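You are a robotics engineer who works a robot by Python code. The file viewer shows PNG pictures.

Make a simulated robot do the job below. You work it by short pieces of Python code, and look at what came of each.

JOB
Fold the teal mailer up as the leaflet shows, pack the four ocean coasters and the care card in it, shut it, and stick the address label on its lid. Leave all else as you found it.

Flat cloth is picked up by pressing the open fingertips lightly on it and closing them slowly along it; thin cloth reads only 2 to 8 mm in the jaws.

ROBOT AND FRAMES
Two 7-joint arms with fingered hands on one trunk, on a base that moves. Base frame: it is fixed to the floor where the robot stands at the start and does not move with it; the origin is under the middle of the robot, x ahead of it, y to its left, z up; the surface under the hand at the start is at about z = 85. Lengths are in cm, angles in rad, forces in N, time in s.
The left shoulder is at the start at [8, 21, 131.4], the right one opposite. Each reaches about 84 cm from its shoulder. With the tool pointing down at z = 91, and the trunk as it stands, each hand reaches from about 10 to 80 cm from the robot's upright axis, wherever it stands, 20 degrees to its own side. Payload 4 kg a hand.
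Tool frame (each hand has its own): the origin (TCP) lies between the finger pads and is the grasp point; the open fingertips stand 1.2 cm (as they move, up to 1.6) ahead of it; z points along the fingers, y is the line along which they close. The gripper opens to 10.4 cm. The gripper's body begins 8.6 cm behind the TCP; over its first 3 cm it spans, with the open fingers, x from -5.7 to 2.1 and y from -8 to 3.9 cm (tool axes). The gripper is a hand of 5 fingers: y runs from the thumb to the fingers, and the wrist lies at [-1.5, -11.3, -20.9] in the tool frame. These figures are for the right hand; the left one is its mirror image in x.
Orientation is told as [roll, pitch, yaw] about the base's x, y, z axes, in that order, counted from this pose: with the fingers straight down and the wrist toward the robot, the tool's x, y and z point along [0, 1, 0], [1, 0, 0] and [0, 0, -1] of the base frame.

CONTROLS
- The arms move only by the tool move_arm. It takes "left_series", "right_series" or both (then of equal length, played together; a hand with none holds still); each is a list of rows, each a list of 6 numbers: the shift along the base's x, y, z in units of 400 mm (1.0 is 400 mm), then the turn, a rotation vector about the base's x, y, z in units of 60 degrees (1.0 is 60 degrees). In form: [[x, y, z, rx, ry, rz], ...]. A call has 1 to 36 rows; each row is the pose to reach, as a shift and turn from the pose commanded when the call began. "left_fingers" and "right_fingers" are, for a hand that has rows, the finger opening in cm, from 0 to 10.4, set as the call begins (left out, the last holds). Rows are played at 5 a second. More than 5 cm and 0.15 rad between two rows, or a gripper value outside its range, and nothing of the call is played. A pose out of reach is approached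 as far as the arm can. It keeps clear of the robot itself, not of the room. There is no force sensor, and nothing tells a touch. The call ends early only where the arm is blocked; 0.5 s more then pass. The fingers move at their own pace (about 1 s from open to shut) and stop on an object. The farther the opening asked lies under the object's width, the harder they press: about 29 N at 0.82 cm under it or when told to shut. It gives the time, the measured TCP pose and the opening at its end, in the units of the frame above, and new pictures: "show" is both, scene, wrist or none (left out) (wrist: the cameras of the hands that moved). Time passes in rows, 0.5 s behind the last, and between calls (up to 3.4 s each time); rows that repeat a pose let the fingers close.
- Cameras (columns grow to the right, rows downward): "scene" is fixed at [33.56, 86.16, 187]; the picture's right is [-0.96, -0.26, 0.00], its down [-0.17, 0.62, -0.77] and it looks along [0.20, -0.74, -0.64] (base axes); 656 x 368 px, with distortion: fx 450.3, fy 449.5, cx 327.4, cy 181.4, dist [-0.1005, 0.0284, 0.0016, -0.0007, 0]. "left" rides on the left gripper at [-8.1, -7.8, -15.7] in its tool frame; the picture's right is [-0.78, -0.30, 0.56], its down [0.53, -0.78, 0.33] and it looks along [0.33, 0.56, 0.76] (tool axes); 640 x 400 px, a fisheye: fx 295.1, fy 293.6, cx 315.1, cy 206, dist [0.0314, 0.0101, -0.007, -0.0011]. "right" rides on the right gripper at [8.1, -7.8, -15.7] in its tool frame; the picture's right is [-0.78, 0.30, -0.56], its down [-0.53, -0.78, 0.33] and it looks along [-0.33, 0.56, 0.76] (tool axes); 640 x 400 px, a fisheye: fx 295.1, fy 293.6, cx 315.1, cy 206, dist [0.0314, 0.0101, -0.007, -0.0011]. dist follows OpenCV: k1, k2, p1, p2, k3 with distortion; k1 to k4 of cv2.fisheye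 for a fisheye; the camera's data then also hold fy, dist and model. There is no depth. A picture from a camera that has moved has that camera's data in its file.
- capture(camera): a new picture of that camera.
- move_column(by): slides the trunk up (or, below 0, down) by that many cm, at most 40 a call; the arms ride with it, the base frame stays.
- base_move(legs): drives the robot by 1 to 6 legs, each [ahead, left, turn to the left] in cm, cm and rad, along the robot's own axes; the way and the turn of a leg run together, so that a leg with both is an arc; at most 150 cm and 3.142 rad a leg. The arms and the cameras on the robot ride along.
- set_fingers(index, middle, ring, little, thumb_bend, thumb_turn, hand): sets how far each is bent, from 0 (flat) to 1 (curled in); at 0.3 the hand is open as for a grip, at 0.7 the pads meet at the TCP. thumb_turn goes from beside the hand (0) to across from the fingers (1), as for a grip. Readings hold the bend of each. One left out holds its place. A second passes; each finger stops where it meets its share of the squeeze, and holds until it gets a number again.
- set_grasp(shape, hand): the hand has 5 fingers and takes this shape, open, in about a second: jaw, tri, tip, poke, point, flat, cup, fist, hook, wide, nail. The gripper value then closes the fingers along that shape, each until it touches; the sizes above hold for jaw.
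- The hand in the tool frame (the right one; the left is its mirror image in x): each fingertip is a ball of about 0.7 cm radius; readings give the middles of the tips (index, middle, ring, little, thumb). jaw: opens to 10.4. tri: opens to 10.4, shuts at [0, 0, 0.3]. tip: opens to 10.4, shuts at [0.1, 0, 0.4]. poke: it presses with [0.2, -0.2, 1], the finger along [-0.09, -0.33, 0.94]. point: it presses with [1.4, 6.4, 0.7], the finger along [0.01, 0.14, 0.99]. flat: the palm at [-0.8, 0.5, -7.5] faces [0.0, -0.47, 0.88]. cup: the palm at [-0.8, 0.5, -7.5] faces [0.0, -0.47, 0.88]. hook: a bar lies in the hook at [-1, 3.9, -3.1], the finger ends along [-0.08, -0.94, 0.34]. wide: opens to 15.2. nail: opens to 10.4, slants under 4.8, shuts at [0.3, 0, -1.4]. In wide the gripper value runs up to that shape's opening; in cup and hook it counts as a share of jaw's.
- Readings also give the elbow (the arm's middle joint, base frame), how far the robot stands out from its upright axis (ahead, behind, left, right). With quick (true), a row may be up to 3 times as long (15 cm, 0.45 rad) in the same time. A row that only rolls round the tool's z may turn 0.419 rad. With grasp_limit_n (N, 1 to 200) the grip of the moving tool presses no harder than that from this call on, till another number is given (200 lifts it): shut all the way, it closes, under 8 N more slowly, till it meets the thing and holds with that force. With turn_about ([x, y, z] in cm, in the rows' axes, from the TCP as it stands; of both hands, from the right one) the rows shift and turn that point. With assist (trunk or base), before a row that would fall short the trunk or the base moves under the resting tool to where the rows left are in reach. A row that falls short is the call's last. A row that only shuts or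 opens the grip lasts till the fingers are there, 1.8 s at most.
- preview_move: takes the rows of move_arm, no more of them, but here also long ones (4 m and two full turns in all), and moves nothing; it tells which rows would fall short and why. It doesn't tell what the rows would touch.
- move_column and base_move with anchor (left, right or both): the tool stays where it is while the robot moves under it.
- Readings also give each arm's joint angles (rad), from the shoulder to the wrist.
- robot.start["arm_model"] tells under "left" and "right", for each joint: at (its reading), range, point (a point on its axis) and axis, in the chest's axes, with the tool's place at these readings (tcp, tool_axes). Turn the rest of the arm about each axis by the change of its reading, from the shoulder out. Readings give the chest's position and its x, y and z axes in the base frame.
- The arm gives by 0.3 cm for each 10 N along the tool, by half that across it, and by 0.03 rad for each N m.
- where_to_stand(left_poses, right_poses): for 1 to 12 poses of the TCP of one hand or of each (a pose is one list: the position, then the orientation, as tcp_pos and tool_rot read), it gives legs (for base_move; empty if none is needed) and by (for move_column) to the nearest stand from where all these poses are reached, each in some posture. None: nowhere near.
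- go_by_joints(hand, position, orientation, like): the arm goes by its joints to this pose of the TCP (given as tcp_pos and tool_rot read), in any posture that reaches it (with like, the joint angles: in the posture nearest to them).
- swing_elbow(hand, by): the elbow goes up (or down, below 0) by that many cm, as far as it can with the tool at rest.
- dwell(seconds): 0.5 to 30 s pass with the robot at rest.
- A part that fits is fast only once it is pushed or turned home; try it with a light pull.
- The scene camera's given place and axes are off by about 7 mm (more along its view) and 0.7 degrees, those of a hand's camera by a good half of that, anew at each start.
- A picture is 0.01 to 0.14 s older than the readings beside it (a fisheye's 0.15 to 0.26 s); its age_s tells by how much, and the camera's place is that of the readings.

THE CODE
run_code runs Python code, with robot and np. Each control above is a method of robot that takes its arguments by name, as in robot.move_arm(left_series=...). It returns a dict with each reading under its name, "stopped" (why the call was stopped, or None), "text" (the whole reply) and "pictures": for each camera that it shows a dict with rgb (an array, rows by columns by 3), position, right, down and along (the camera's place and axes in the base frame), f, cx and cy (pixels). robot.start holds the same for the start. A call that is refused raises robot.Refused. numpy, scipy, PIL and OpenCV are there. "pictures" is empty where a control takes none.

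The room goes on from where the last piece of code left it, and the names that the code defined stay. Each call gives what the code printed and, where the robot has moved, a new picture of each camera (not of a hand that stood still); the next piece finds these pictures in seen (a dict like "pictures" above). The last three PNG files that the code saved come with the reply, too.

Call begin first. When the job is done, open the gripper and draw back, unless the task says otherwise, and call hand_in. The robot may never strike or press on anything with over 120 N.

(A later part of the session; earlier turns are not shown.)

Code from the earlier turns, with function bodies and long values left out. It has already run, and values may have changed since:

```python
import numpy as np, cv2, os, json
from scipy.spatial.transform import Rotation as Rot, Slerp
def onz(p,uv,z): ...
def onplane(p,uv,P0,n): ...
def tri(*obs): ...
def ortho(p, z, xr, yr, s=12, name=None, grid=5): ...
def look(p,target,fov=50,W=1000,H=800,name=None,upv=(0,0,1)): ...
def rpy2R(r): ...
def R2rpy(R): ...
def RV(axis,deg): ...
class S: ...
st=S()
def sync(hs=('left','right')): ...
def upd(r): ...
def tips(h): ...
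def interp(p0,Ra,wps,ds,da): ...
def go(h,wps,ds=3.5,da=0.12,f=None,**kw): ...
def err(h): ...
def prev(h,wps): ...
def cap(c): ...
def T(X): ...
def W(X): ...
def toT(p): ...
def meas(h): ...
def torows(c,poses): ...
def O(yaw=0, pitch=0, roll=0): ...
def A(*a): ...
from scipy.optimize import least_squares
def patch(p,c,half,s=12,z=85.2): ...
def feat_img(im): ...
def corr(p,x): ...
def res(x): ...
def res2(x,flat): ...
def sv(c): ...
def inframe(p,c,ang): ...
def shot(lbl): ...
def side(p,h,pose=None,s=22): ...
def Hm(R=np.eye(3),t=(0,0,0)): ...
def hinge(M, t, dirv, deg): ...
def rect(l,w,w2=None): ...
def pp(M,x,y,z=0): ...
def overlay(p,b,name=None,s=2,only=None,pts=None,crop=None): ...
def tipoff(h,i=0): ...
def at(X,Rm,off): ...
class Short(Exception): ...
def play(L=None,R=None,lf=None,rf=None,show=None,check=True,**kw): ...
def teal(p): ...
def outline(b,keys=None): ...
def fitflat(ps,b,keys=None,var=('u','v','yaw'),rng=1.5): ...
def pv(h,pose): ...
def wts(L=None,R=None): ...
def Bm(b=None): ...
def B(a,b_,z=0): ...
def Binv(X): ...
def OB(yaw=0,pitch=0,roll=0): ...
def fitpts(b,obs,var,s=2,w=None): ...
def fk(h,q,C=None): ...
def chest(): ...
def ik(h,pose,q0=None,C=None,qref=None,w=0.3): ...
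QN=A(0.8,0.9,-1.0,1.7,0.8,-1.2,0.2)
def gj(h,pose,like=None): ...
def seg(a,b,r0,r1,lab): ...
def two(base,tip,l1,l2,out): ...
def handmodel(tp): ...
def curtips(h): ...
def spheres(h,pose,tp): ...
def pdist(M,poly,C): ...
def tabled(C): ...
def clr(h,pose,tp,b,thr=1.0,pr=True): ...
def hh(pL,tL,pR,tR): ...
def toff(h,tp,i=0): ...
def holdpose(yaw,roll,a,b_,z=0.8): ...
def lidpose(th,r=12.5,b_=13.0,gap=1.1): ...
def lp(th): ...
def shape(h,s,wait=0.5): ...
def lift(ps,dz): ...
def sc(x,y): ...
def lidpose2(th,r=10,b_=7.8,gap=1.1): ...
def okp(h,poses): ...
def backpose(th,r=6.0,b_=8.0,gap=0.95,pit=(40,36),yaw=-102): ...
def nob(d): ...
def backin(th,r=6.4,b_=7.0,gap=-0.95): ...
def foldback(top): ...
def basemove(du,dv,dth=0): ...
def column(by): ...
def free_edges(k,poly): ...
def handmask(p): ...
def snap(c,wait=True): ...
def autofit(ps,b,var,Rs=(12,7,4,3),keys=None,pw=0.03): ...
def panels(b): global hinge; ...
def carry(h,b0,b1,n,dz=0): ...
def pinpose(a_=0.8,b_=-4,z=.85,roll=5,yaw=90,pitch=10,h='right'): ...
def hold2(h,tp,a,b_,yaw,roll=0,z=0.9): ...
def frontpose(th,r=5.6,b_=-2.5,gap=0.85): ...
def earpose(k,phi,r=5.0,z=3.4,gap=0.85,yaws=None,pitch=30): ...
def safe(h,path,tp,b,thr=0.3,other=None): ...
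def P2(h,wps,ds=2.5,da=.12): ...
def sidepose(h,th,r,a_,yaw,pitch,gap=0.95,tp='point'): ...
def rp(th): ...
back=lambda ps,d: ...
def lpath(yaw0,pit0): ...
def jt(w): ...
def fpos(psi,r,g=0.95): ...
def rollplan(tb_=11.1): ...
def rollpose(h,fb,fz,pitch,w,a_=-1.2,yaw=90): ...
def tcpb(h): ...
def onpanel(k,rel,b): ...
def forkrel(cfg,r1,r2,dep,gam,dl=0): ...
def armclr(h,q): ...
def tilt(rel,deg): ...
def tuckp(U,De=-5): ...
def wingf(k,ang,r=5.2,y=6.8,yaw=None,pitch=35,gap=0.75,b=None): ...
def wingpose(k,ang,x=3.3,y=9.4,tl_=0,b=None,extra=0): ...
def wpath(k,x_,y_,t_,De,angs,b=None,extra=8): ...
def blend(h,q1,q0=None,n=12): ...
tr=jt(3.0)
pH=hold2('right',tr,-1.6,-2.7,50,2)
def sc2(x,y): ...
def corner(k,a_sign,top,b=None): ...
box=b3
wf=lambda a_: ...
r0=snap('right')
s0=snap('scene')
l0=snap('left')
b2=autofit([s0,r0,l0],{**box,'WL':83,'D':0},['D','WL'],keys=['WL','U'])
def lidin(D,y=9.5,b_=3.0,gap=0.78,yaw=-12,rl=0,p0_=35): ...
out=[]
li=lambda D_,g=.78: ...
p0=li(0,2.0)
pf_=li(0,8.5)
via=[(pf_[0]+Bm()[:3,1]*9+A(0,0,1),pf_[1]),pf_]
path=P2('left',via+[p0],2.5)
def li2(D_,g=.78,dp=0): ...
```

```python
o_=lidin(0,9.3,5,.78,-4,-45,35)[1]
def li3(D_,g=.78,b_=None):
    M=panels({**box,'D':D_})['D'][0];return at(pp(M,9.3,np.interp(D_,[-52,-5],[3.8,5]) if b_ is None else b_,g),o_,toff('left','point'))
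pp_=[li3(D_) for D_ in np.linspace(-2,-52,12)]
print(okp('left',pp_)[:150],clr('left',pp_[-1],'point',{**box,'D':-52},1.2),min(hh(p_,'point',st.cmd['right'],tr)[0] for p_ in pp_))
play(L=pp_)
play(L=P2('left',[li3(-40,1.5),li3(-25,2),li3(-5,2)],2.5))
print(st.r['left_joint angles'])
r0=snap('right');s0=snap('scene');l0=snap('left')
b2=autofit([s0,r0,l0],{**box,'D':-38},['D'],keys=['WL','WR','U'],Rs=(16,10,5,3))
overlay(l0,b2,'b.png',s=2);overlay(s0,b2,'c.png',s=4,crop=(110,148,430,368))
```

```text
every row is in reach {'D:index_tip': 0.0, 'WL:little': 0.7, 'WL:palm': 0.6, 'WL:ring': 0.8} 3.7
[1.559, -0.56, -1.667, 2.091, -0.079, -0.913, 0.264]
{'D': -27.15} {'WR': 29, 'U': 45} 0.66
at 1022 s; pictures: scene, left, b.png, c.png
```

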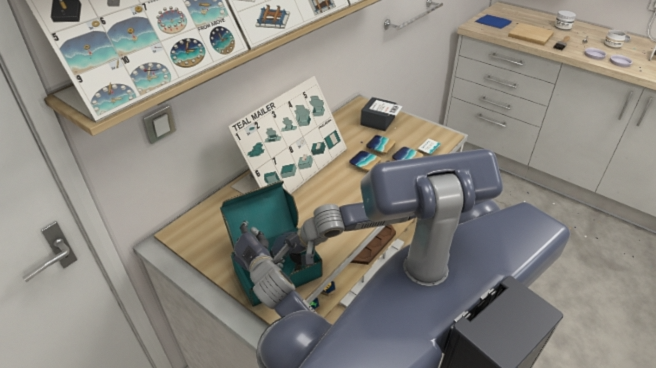

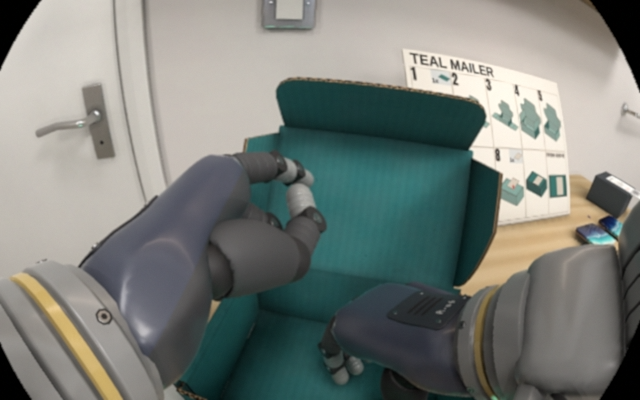

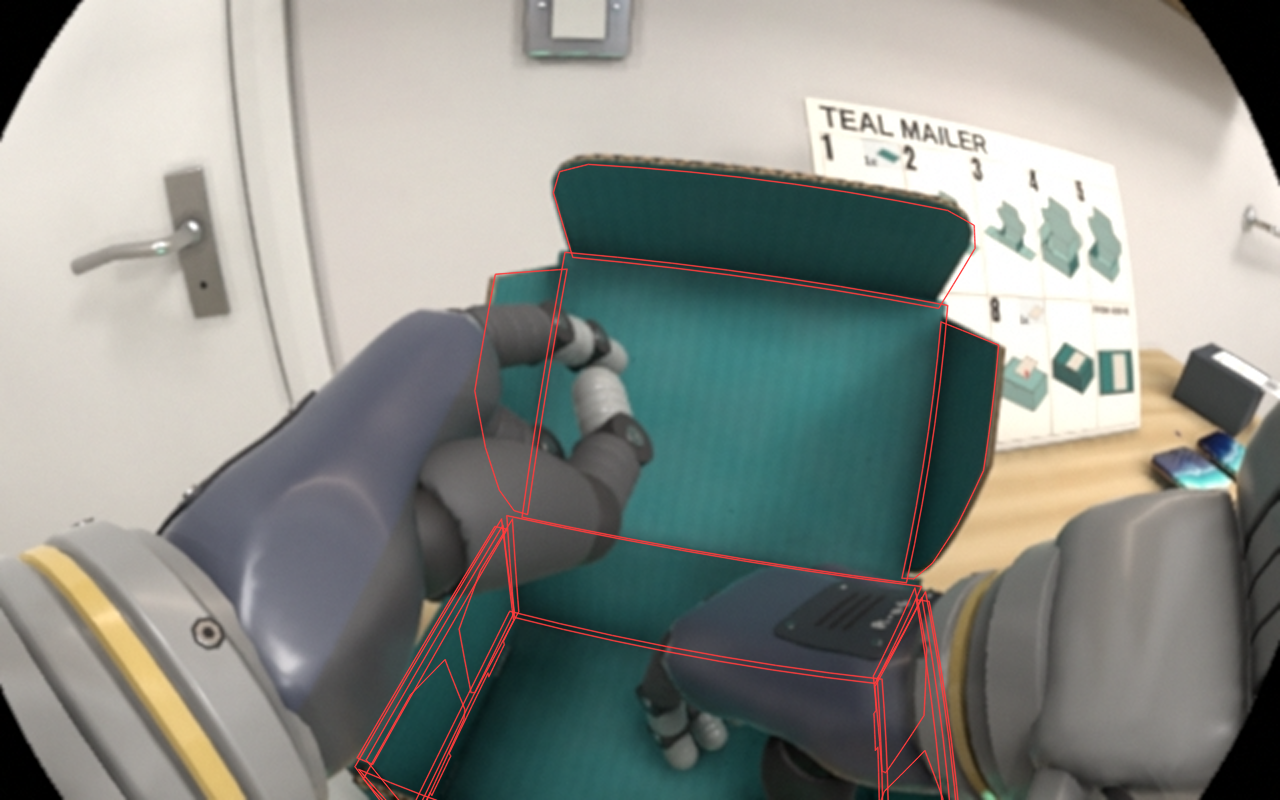

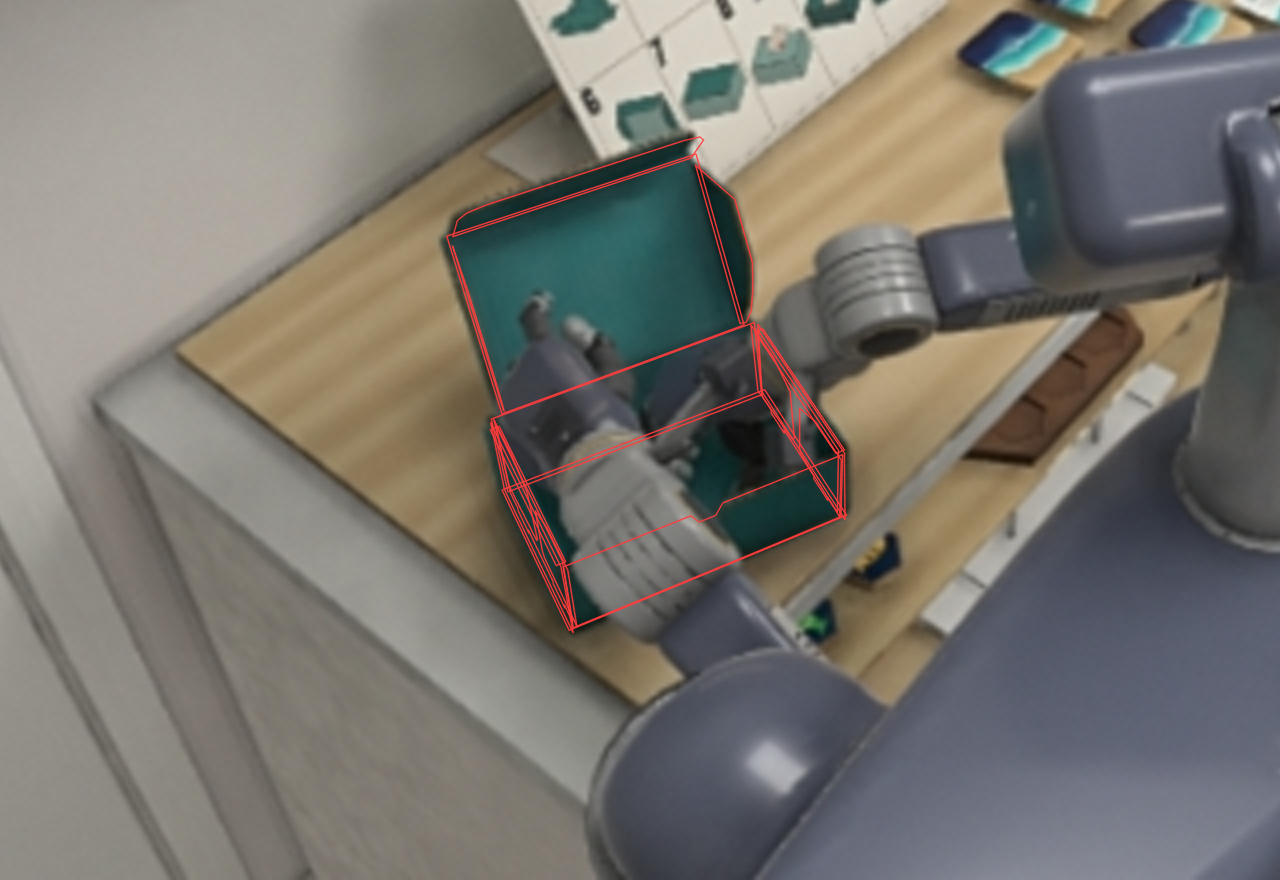

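```python
box.update(D=-27.5)
c=st.cmd['left']
pth=P2('left',[(c[0]+Bm()[:3,1]*4+A(0,0,3)-Bm()[:3,0]*1,c[1]),(c[0]+Bm()[:3,1]*14+A(0,0,4)-Bm()[:3,0]*1,c[1])],2.5)
safe('left',pth,'point',box,0.5,other=(st.cmd['right'],tr));print(okp('left',pth))
play(L=pth);print(st.r['left_joint angles'],T(st.r['left_elbow']))
pth=P2('right',[lift(pH,2),(lift(pH,9)[0]-Bm()[:3,0]*.3,pH[1]),(B(-3,-14,18),pH[1])],2.5)
safe('right',pth,tr,box,0.0);play(R=pth)
print(okp('left',P2('left',[(A(62,56,108),O(-60,15))],3)))
```

```text
left hand would fall short: row 5, 6, 7, 8 (row 5: joint 1 at its end (1 is at the shoulder); short by 1.2 cm and 0.0 rad; another posture of the arm reaches the last pose; with assist the robot looks
Traceback (most recent call last):
  File "code150", line 5, in <module>
    play(L=pth);print(st.r['left_joint angles'],T(st.r['left_elbow']))
    ~~~~^^^^^^^
  File "code23", line 13, in play
    if 'fall short' in t: raise Short(t)
                          ^^^^^^^^^^^^^^
Short: left hand would fall short: row 5, 6, 7, 8 (row 5: joint 1 at its end (1 is at the shoulder); short by 1.2 cm and 0.0 rad; another posture of the arm reaches the last pose; with assist the robot looks for a place from which the rows are in reach)
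left fingertips at the last pose, as now bent (base frame): [[85.6, 20.3, 106.7], [79.8, 27.6, 106.4], [80.2, 29.1, 105.7], [80.6, 30.1, 105.1], [82.3, 22.8, 107.5]]
at 1022 s; pictures: scene
```

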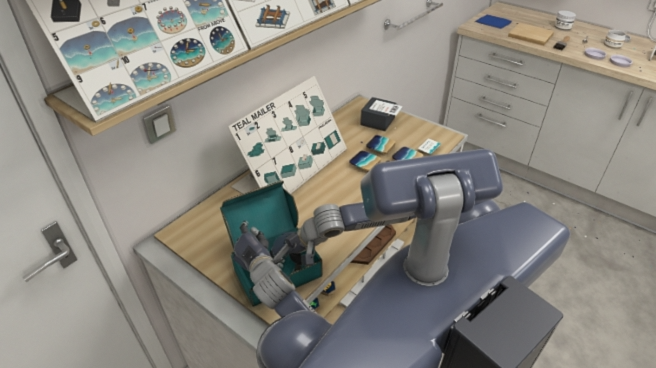

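```python
c=st.cmd['left']
pth=P2('left',[(c[0]+Bm()[:3,1]*3+A(0,0,3)-Bm()[:3,0]*1,c[1])],2.5);play(L=pth)
pth=P2('right',[lift(pH,2),(lift(pH,9)[0]-Bm()[:3,0]*.3,pH[1]),(B(-3,-14,18),pH[1]),(B(-3,-22,20),OB(40,10))],2.5)
safe('right',pth,tr,box,0.0,other=(st.cmd['left'],'point'));play(R=pth)
print(st.r['left_joint angles'],T(st.r['left_elbow']),st.cmd['left'][0])
c=st.cmd['left']
for wps in ([(c[0]+A(-8,0,0),c[1])],[(c[0]+A(-3,3,12),c[1])],[(c[0]+A(-3,3,12),c[1]),(A(60,52,116),O(-50,30))],[(c[0]+A(-8,3,2),c[1]),(A(56,54,106),O(-50,30))]):
    pth=P2('left',wps,2.5);print(okp('left',pth)[:110],[ (i,c_) for i,c_ in enumerate(clr('left',p_,'point',box,0.8) for p_ in pth) if c_])
```

```text
[1.733, -0.588, -1.754, 2.169, -0.016, -1.089, 0.183] [19.79 50.41 93.16] [ 60.95  41.77 102.68]
every row is in reach []
left hand would fall short: row 6 (row 6: joint 1, 2 at its end (1 is at the shoulder); short by 2.2 cm and 0. []
left hand would fall short: row 6, 7, 8, 9, 10, 11, 12, 13, 14, 15 (row 6: joint 1, 2 at its end (1 is at the  []
left hand would fall short: row 8, 9, 10, 11, 12, 13 (row 8: joint 1 at its end (1 is at the shoulder); short  []
at 1027 s; pictures: scene, right, left
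```

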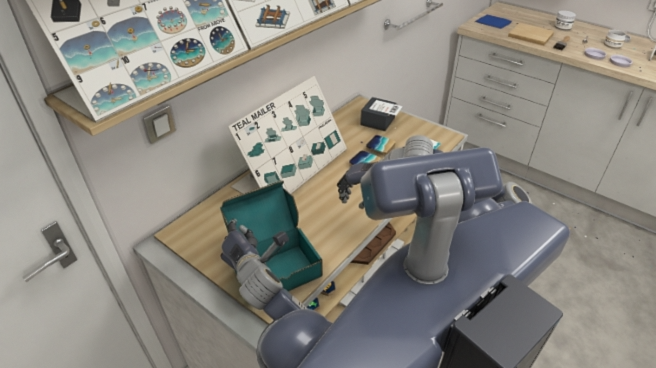

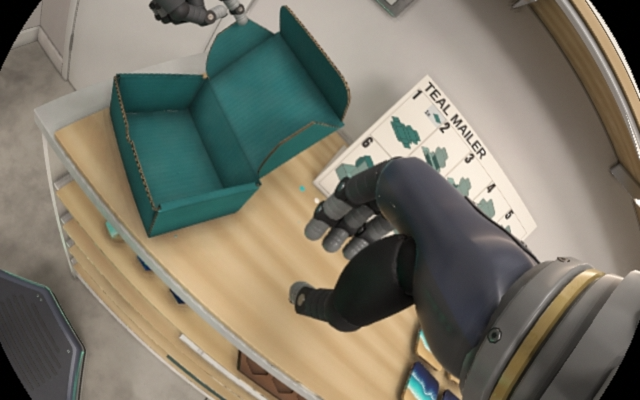

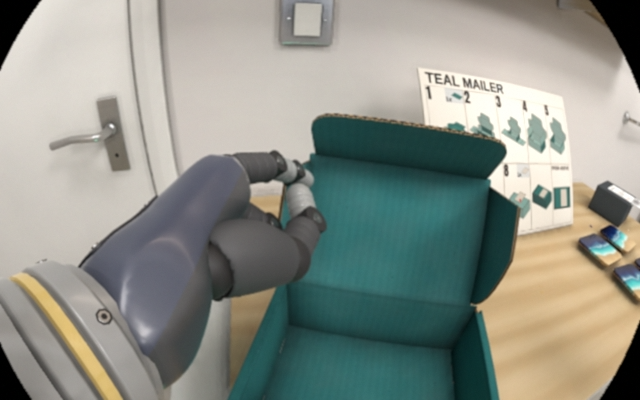

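```python
c=st.cmd['left'];play(L=P2('left',[(c[0]+A(-7,2,4),c[1])],2.5))
r=upd(robot.swing_elbow(hand='left',by=-15));print(r['left_joint angles'],T(r['left_elbow']))
tg=st.cmd['left'];q2=ik('left',tg,QN);print(q2[0].round(2),q2[1])
q1=np.array(st.r['left_joint angles']);blend('left',q2[0],q1,7)
```

```text
[1.742, -0.33, -2.032, 2.454, -0.15, -1.325, 0.553] [20.4  57.9  89.58]
[ 0.61  0.3  -1.04  2.45 -0.06 -1.38  1.09] 0.005806907432898786
0.0 [ 54.  44. 107.] [21. 58. 90.] [ 36.  57. 115.]
0.17 [ 53.  44. 103.] [20. 61. 89.] [ 36.  57. 114.]
0.33 [ 52.  44. 101.] [20. 64. 89.] [ 36.  57. 113.]
0.5 [ 52.  45. 101.] [21. 67. 88.] [ 36.  58. 113.]
0.67 [ 53.  45. 101.] [23. 69. 88.] [ 36.  58. 113.]
0.83 [ 53.  45. 103.] [26. 71. 89.] [ 36.  58. 114.]
1.0 [ 54.  44. 107.] [30. 71. 89.] [ 36.  57. 115.]
at 1029 s; pictures: scene, left
```

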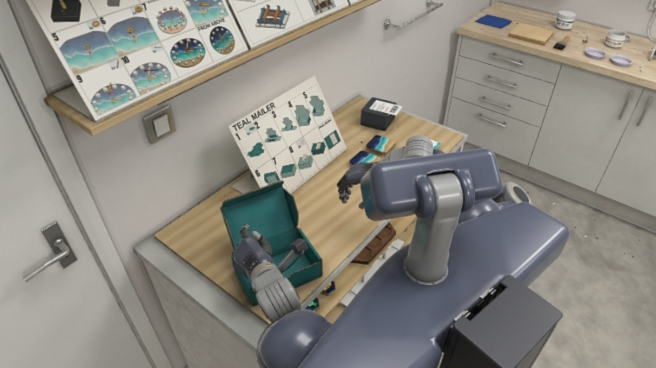

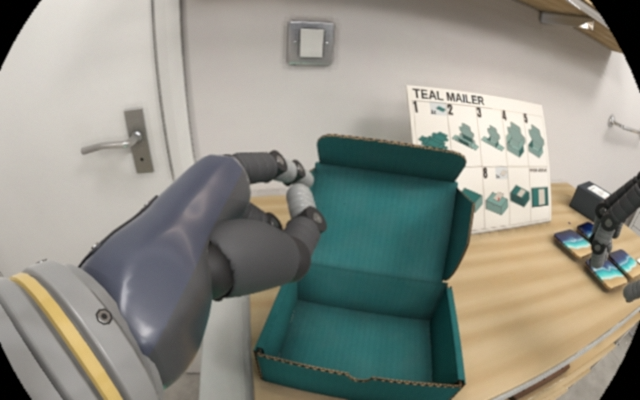

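```python
tg=(st.cmd['left'][0]+A(0,4,3),st.cmd['left'][1]);q2=ik('left',tg,QN)[0]
gj('left',tg,q2)
pth=P2('left',[(B(-2,15,17),OB(-75,5))],2.5);safe('left',pth,'point',box,1);play(L=pth)
print(st.r['left_joint angles'])
shape('left','jaw');play(L=[st.cmd['left']]*2,lf=3.5)
r0=snap('right');s0=snap('scene');l0=snap('left')
overlay(l0,box,'b.png',s=2);overlay(r0,box,'a.png',s=2);overlay(s0,box,'c.png',s=4,crop=(110,108,430,328))
```

```text
Traceback (most recent call last):
  File "code153", line 2, in <module>
    gj('left',tg,q2)
    ~~^^^^^^^^^^^^^^
  File "code41", line 5, in gj
    r=upd(robot.go_by_joints(**a));st.cmd[h]=(np.array(pose[0],float),pose[1]);e=err(h)
          ~~~~~~~~~~~~~~~~~~^^^^^
Refused: it found no way there; nothing moved
at 1029 s; pictures: scene
```

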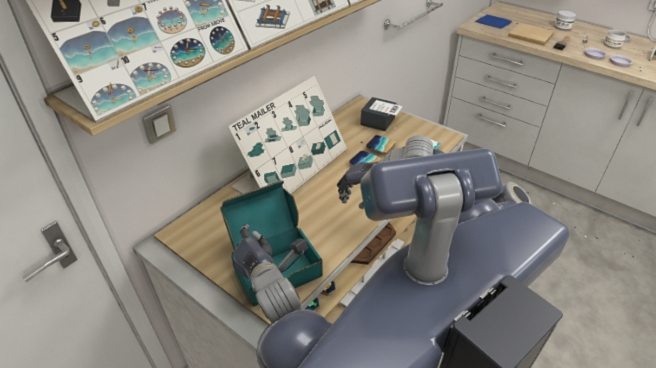

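```python
r=upd(robot.swing_elbow(hand='left',by=-15));print(r['left_joint angles'],T(r['left_elbow']),r['text'].split('\n')[0])
c=st.cmd['left']
for wps in ([(B(-2,15,17),OB(-75,5))],[(c[0]+A(-3,6,-2),OB(-40,30)),(B(-2,15,17),OB(-75,5))],[(c[0]+A(-4,0,0),OB(-60,20)),(B(-2,15,17),OB(-75,5))],[(c[0],OB(-90,30)),(B(-2,15,17),OB(-75,5))]):
    pth=P2('left',wps,2.5);print(okp('left',pth)[:110],[ (i,c_) for i,c_ in enumerate(clr('left',p_,'point',box,0.8) for p_ in pth) if c_])
```

```text
[1.742, -0.326, -2.025, 2.454, -0.141, -1.321, 0.553] [20.32 58.17 89.71] time_s: 1029.6
left hand would fall short: row 3, 4, 5, 6, 7, 8, 9, 10, 11, 12, 13, 14, 15, 16 (row 3: joint 1 at its end (1  []
left hand would fall short: row 5, 6, 7, 8, 9, 10, 11, 12, 13, 14, 15, 16, 17 (row 5: joint 1 at its end (1 is []
left hand would fall short: row 5, 6, 7, 8, 9, 10, 11, 12, 13, 14, 15, 16, 17, 18, 19 (row 5: joint 1, 2 at it []
left hand would fall short: row 4, 5, 6, 7, 8, 9, 10, 11, 12, 13, 14, 15, 16, 17, 18, 19, 20, 21 (row 4: joint []
at 1030 s; pictures: scene
```

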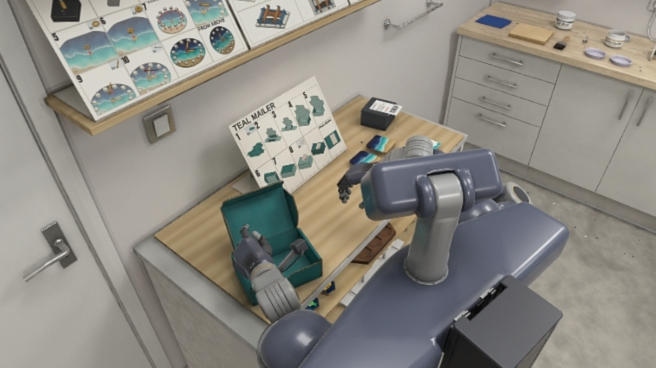

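```python
column(6)
tg=st.cmd['left'];q1=np.array(st.r['left_joint angles']);q2=ik('left',tg,QN)[0]
for s_ in (0.25,0.5,0.75,1.0):
    q=q1+(q2-q1)*s_;p_,R_,_=fk('left',q,chest())
    try: gj('left',(p_,R_),q)
    except robot.Refused as e: print(s_,'refused')
sync(['left']);print(st.cmd['left'][0])
```

```text
chest z 124.41
gj (array([ 0.01,  0.01, -0.02]), array([ 0.27, -0.04,  0.18])) [1.407, -0.939, -1.459, 2.457, -0.187, -1.222, -0.099] [ 11.49  45.   106.73]
gj (array([-0.11, -0.09,  0.06]), array([-0.22,  0.05, -0.23])) [1.353, -0.881, -1.375, 2.454, -0.148, -1.203, -0.079] [ 10.58  46.28 106.01]
0.75 refused
1.0 refused
[ 51.77  44.63 106.85]
at 1034 s; pictures: scene, right, left
```

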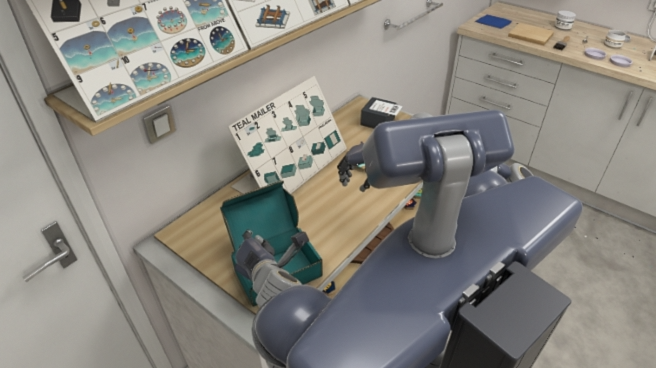

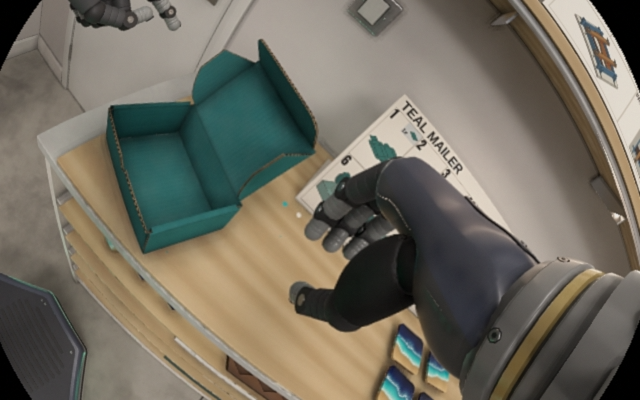

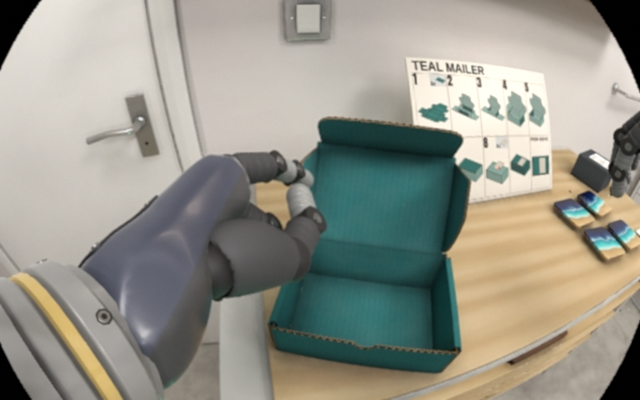

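```python
q=np.array(st.r['left_joint angles']);Pj=fk('left',q,chest())[2]
q0=q.copy();q0[1]=0;E0=fk('left',q0,chest())[2]
print(Pj.round(1),E0[:4].round(1))
tg=st.cmd['left']
for du in (-3,0,2):
    t_=(tg[0]+A(du,0,0),tg[1]);out=[]
    for j2 in (-0.6,-0.3,-0.1,0,0.1,0.3):
        def f(x):
            qq=np.r_[x[0],j2,x[1:]];p,Rm,_=fk('left',qq,chest());return np.r_[(p-t_[0])*3,Rot.from_matrix(Rm@t_[1].T).as_rotvec()*60,(x[0]-1.35)*.3]
        so=least_squares(f,np.r_[q[0],q[2:]]);out.append((j2,round(so.x[0],2),round(np.linalg.norm(so.fun[:6]),1)))
    print(du,out)
```

```text
[[ 22.8  66.3 131.4]
 [ 22.8  66.3 124.4]
 [ 19.7  60.1 118.7]
 [ 10.7  46.2 105.6]
 [ 17.9  50.8 110.5]
 [ 35.4  57.5 118.6]
 [ 40.9  54.6 115.5]] [[ 22.8  66.3 131.4]
 [ 22.8  66.3 124.4]
 [ 22.8  66.4 115.4]
 [ 20.9  66.9  94.4]]
-3 [(-0.6, np.float64(1.01), np.float64(0.0)), (-0.3, np.float64(0.76), np.float64(0.0)), (-0.1, np.float64(-0.28), np.float64(0.3)), (0, np.float64(1.4), np.float64(2.9)), (0.1, np.float64(2.46), np.float64(0.2)), (0.3, np.float64(1.37), np.float64(0.0))]
0 [(-0.6, np.float64(1.29), np.float64(0.0)), (-0.3, np.float64(1.21), np.float64(0.0)), (-0.1, np.float64(1.09), np.float64(0.0)), (0, np.float64(1.36), np.float64(0.4)), (0.1, np.float64(-2.02), np.float64(0.1)), (0.3, np.float64(1.18), np.float64(0.0))]
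2 [(-0.6, np.float64(1.45), np.float64(0.0)), (-0.3, np.float64(1.47), np.float64(0.0)), (-0.1, np.float64(3.87), np.float64(0.1)), (0, np.float64(1.31), np.float64(1.6)), (0.1, np.float64(-1.34), np.float64(0.1)), (0.3, np.float64(1.05), np.float64(0.0))]
at 1034 s; pictures: none, as the robot has not moved
```

```python
r=upd(robot.swing_elbow(hand='left',by=-15));print(r['left_joint angles'],T(r['left_elbow']))
c=st.cmd['left']
for wps in ([(B(-2,15,17),OB(-75,5))],[(c[0]+A(0,8,0),c[1]),(B(-2,15,17),OB(-75,5))],[(c[0]+A(0,8,0),OB(-60,20)),(B(-2,15,17),OB(-75,5))],[(c[0],OB(-90,30)),(B(-2,15,17),OB(-75,5))]):
    pth=P2('left',wps,2.5);print(okp('left',pth)[:110],[ (i,c_) for i,c_ in enumerate(clr('left',p_,'point',box,0.8) for p_ in pth) if c_])
```

```text
[1.196, -0.225, -1.492, 2.456, -0.138, -1.312, 0.616] [17.29 62.   94.93]
every row is in reach []
left hand would fall short: row 3, 4 (row 3: the arm would meet the robot's body; short by 1.8 cm and 0.0 rad; []
every row is in reach []
every row is in reach []
at 1036 s; pictures: scene
```

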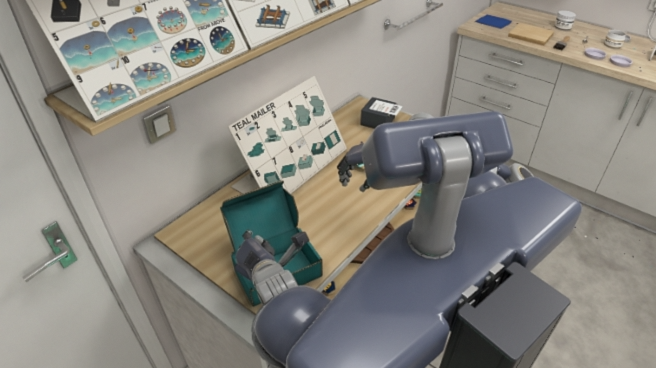

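```python
play(L=P2('left',[(B(-2,15,17),OB(-75,5))],2.5))
print(st.r['left_joint angles'],T(st.r['left_elbow']))
shape('left','jaw');play(L=[st.cmd['left']]*2,lf=3.5)
r0=snap('right');s0=snap('scene');l0=snap('left')
overlay(l0,box,'b.png',s=2);overlay(r0,box,'a.png',s=2);overlay(s0,box,'c.png',s=4,crop=(110,108,430,328))
```

```text
[0.791, 1.14, -1.061, 1.422, 1.66, -1.555, -0.965] [ 44.66  82.17 110.88]
at 1045 s; pictures: scene, left, b.png, a.png, c.png
```

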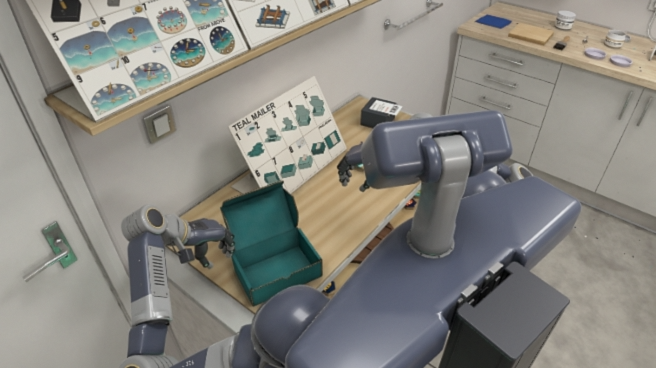

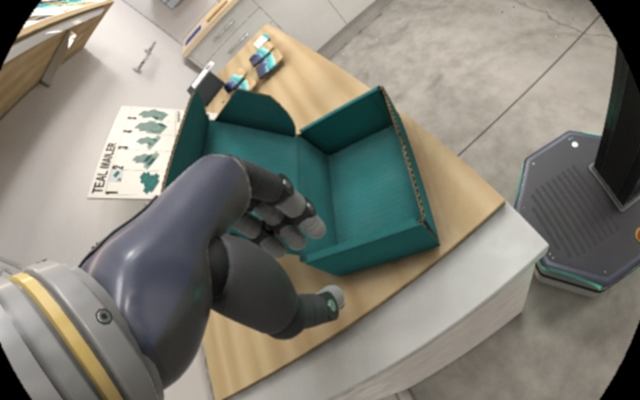

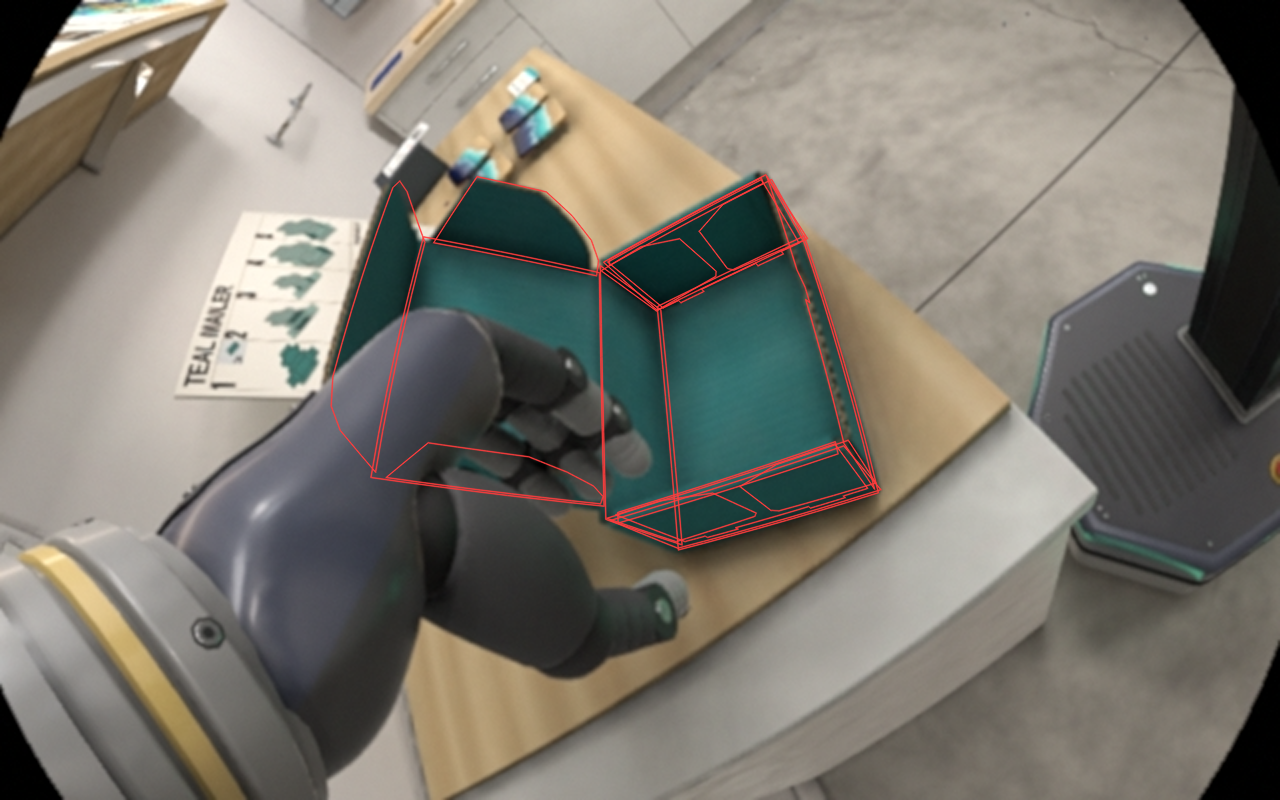

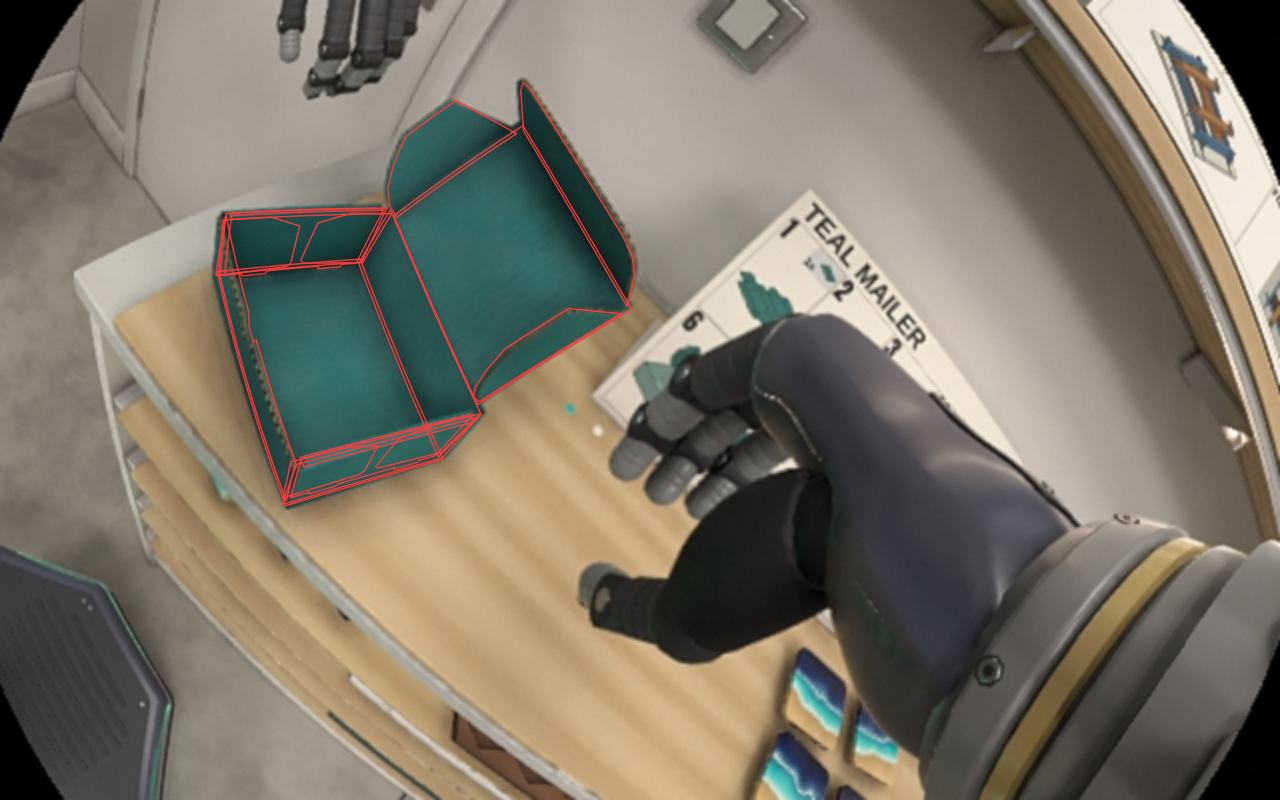

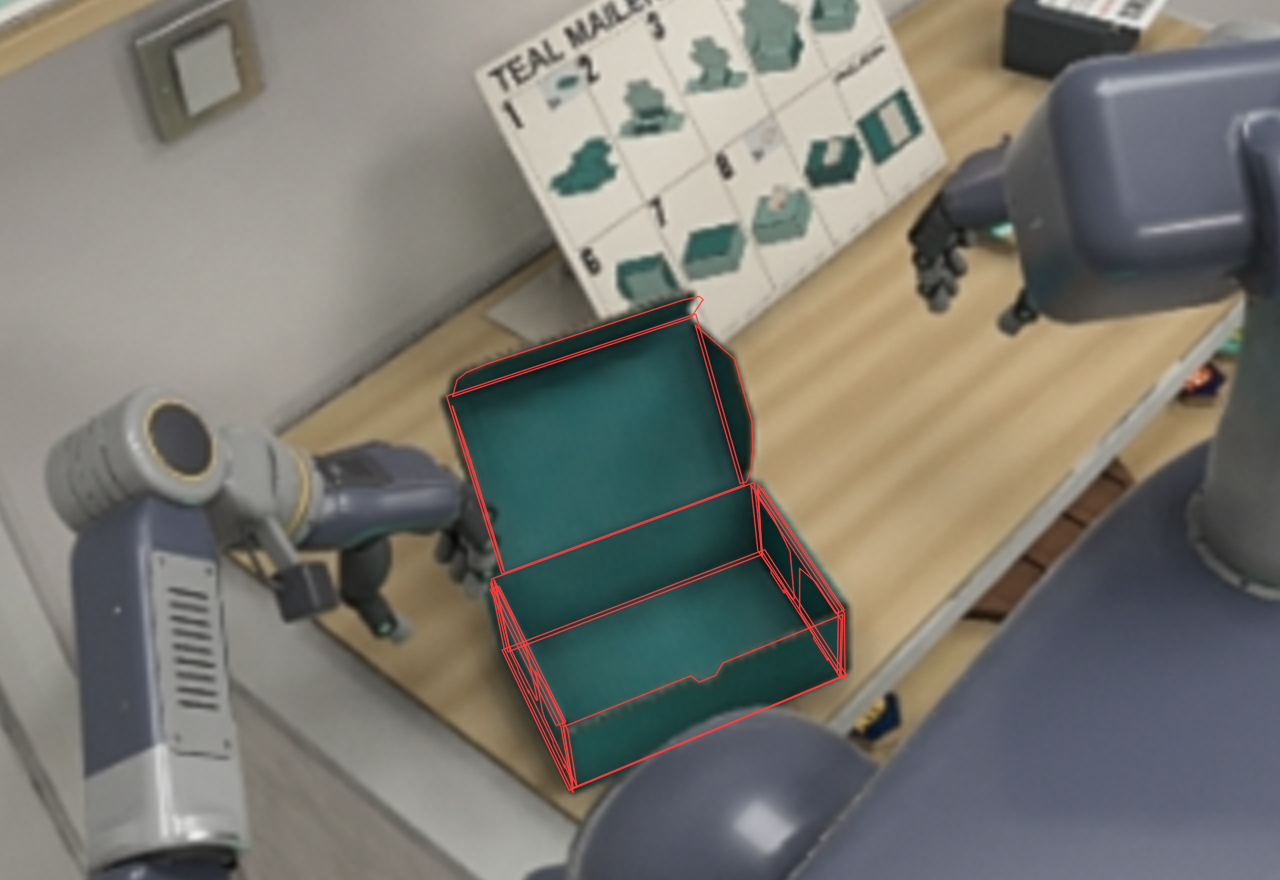

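```python
go('right',[(A(52,-10,116),O(0,5))])
pf=(B(-1.6,10.0,2.2),OB(-90,0))
pth=P2('left',[lift(pf,10),pf],2);safe('left',pth,jt(3.5),box,0.3);play(L=pth)
play(L=[pf]*3,lf=0,grasp_limit_n=25)
print(st.r['left_gripper_width'],[Binv(t).round(2) for t in tips('left')])
b1={**box,'u':57.0,'v':12.0,'yaw':0.0}
pth=carry('left',box,b1,18,dz=0.2);print(okp('left',pth))
lf_=Hm(np.array([[.494,0,.869],[0,1,0],[-.869,0,.494]]).T,(76.5,-2.2,86.3))
for s_ in (0.3,0.6,1):
    bb={**box,**{k:box[k]+(b1[k]-box[k])*s_ for k in('u','v','yaw')}}
    V=np.array([pp(M,*q) for M,poly in panels(bb).values() for q in poly]);print(s_,pdist(lf_,rect(30.6,21.2),V).min().round(1),V[:,0].min().round(1))
play(L=pth)
box.update(b1)
r0=snap('right');s0=snap('scene');l0=snap('left')
overlay(l0,box,'b.png',s=2);overlay(r0,box,'a.png',s=2);overlay(s0,box,'c.png',s=4,crop=(150,88,470,308))
```

```text
0.02 [array([-1.98,  9.67,  1.64]), array([-0.43,  9.56,  1.76]), array([1.33, 9.6 , 2.15]), array([2.78, 9.69, 3.37]), array([-1.53, 11.46,  1.83])]
every row is in reach
0.3 15.2 48.2
0.6 14.1 48.9
1 12.7 50.0
at 1058 s; pictures: scene, right, left, b.png, a.png, c.png
```

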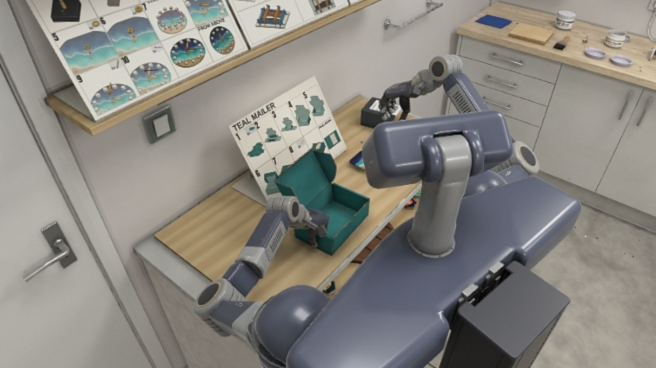

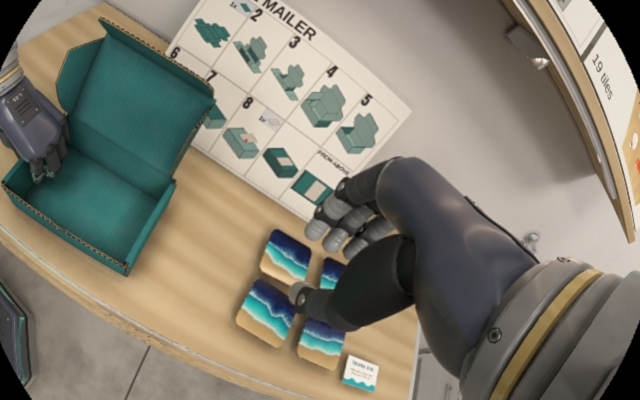

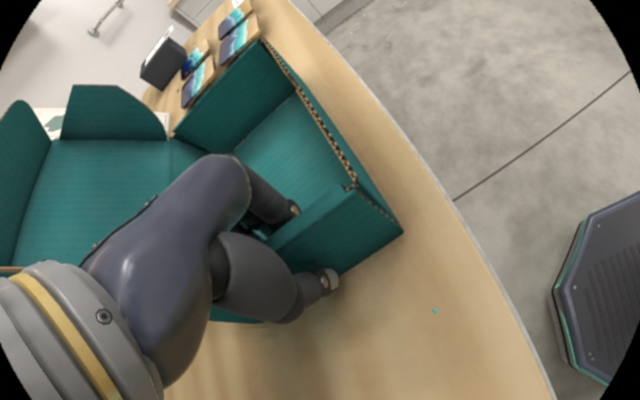

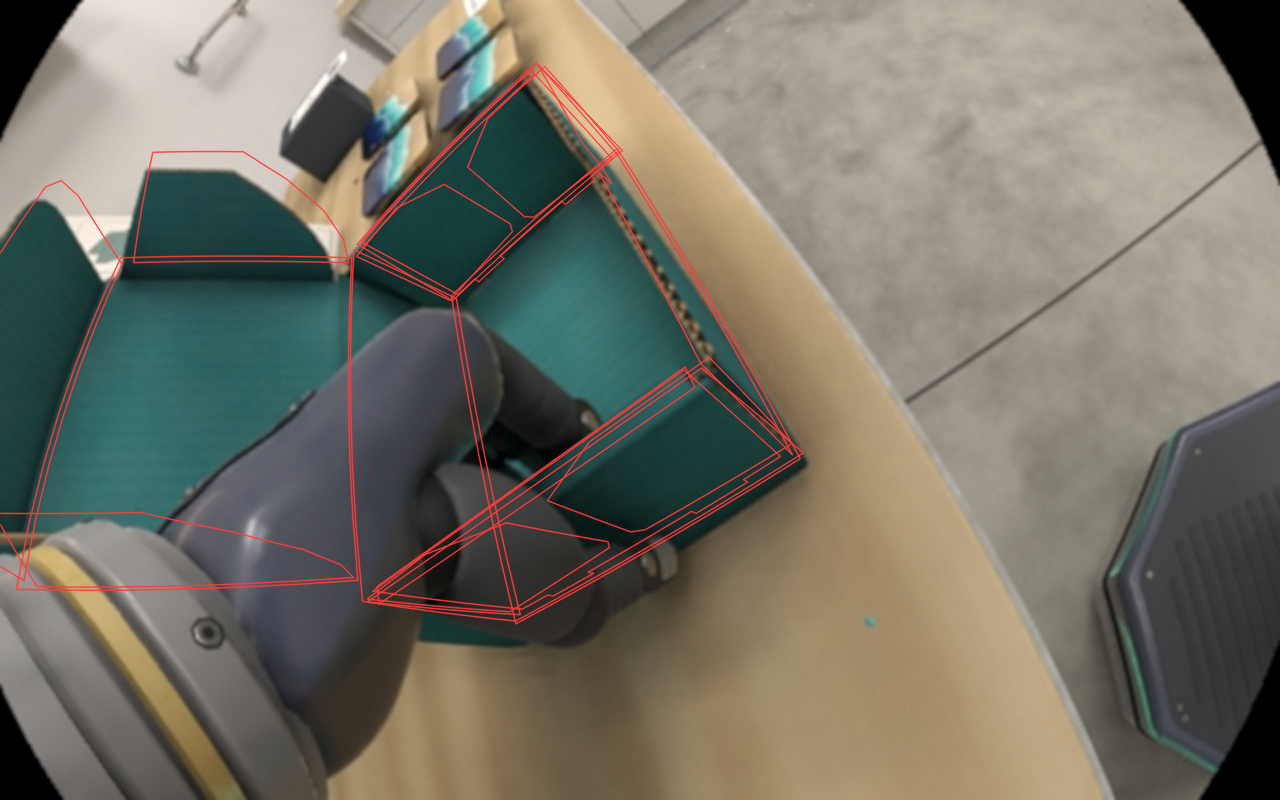

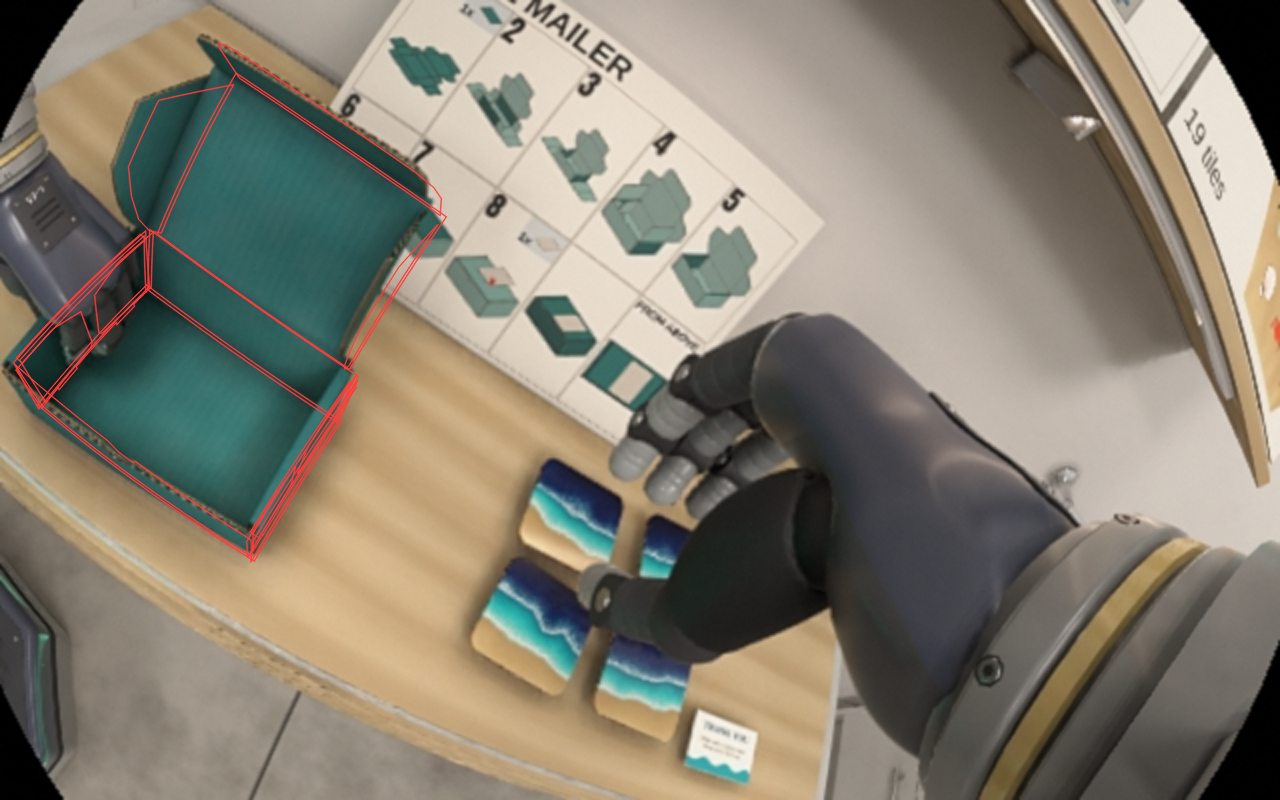

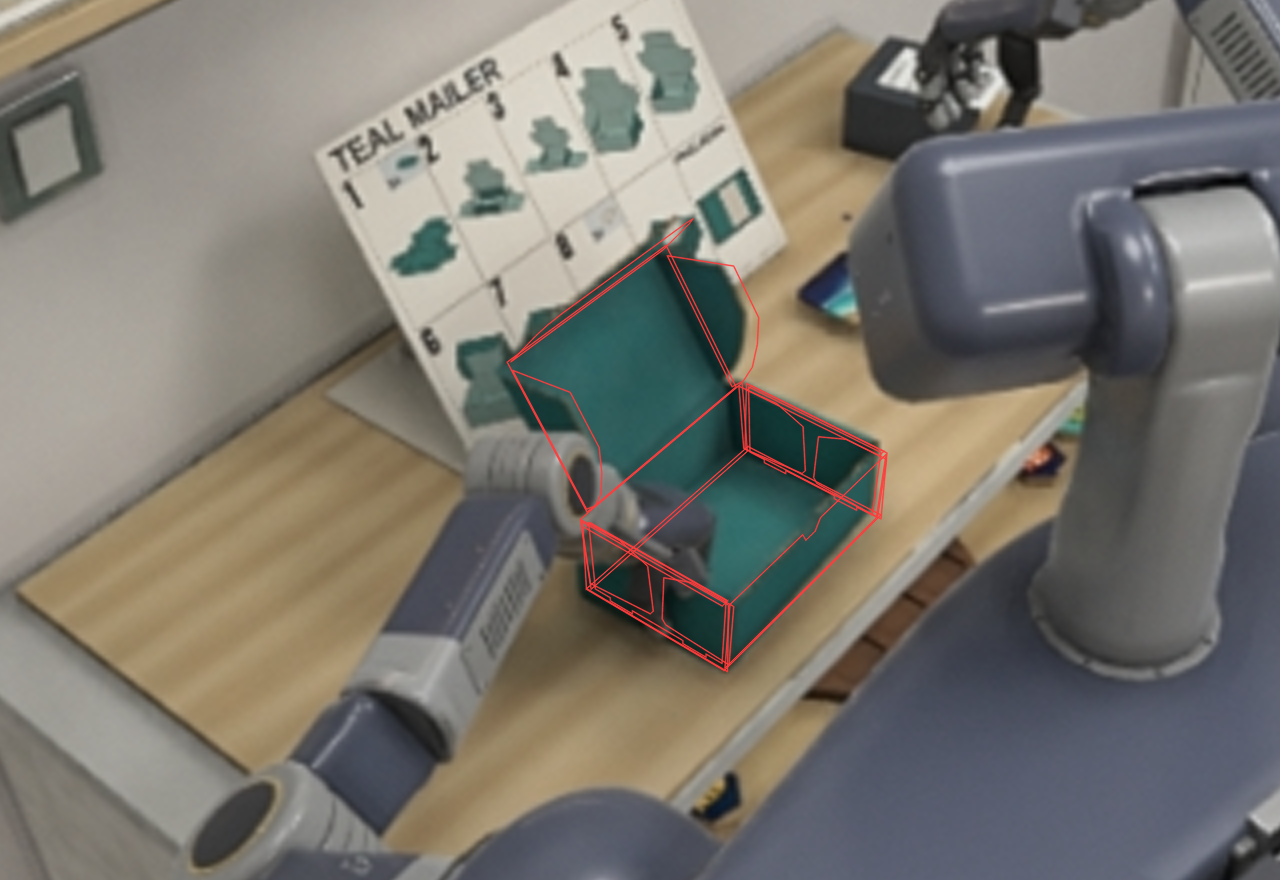

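```python
c=st.cmd['left'];play(L=[c]*3,lf=3.5)
go('left',[lift(c,4),lift(c,11),(A(52,35,110),O(-70,5)),(A(54,55,112),O(-35,5))],ds=3)
go('right',[(A(50,10,116),O(-5,5))])
basemove(0.7,-56,13.6)
print(st.cmd['left'][0],st.cmd['right'][0],st.r['left_joint angles'],st.r['right_joint angles'])
r0=snap('right');s0=snap('scene');l0=snap('left')
overlay(l0,box,'b.png',s=2);overlay(r0,box,'a.png',s=2)
```

```text
base [16.51 -8.52] -1.0
[ 58.15   8.27 111.93] [ 64.04 -36.9  116.14] [0.997, 1.183, -0.939, 2.241, 1.134, -1.702, 0.552] [1.229, 1.494, -1.038, 1.93, 1.328, -1.45, 0.475]
at 1071 s; pictures: scene, right, left, b.png, a.png
```

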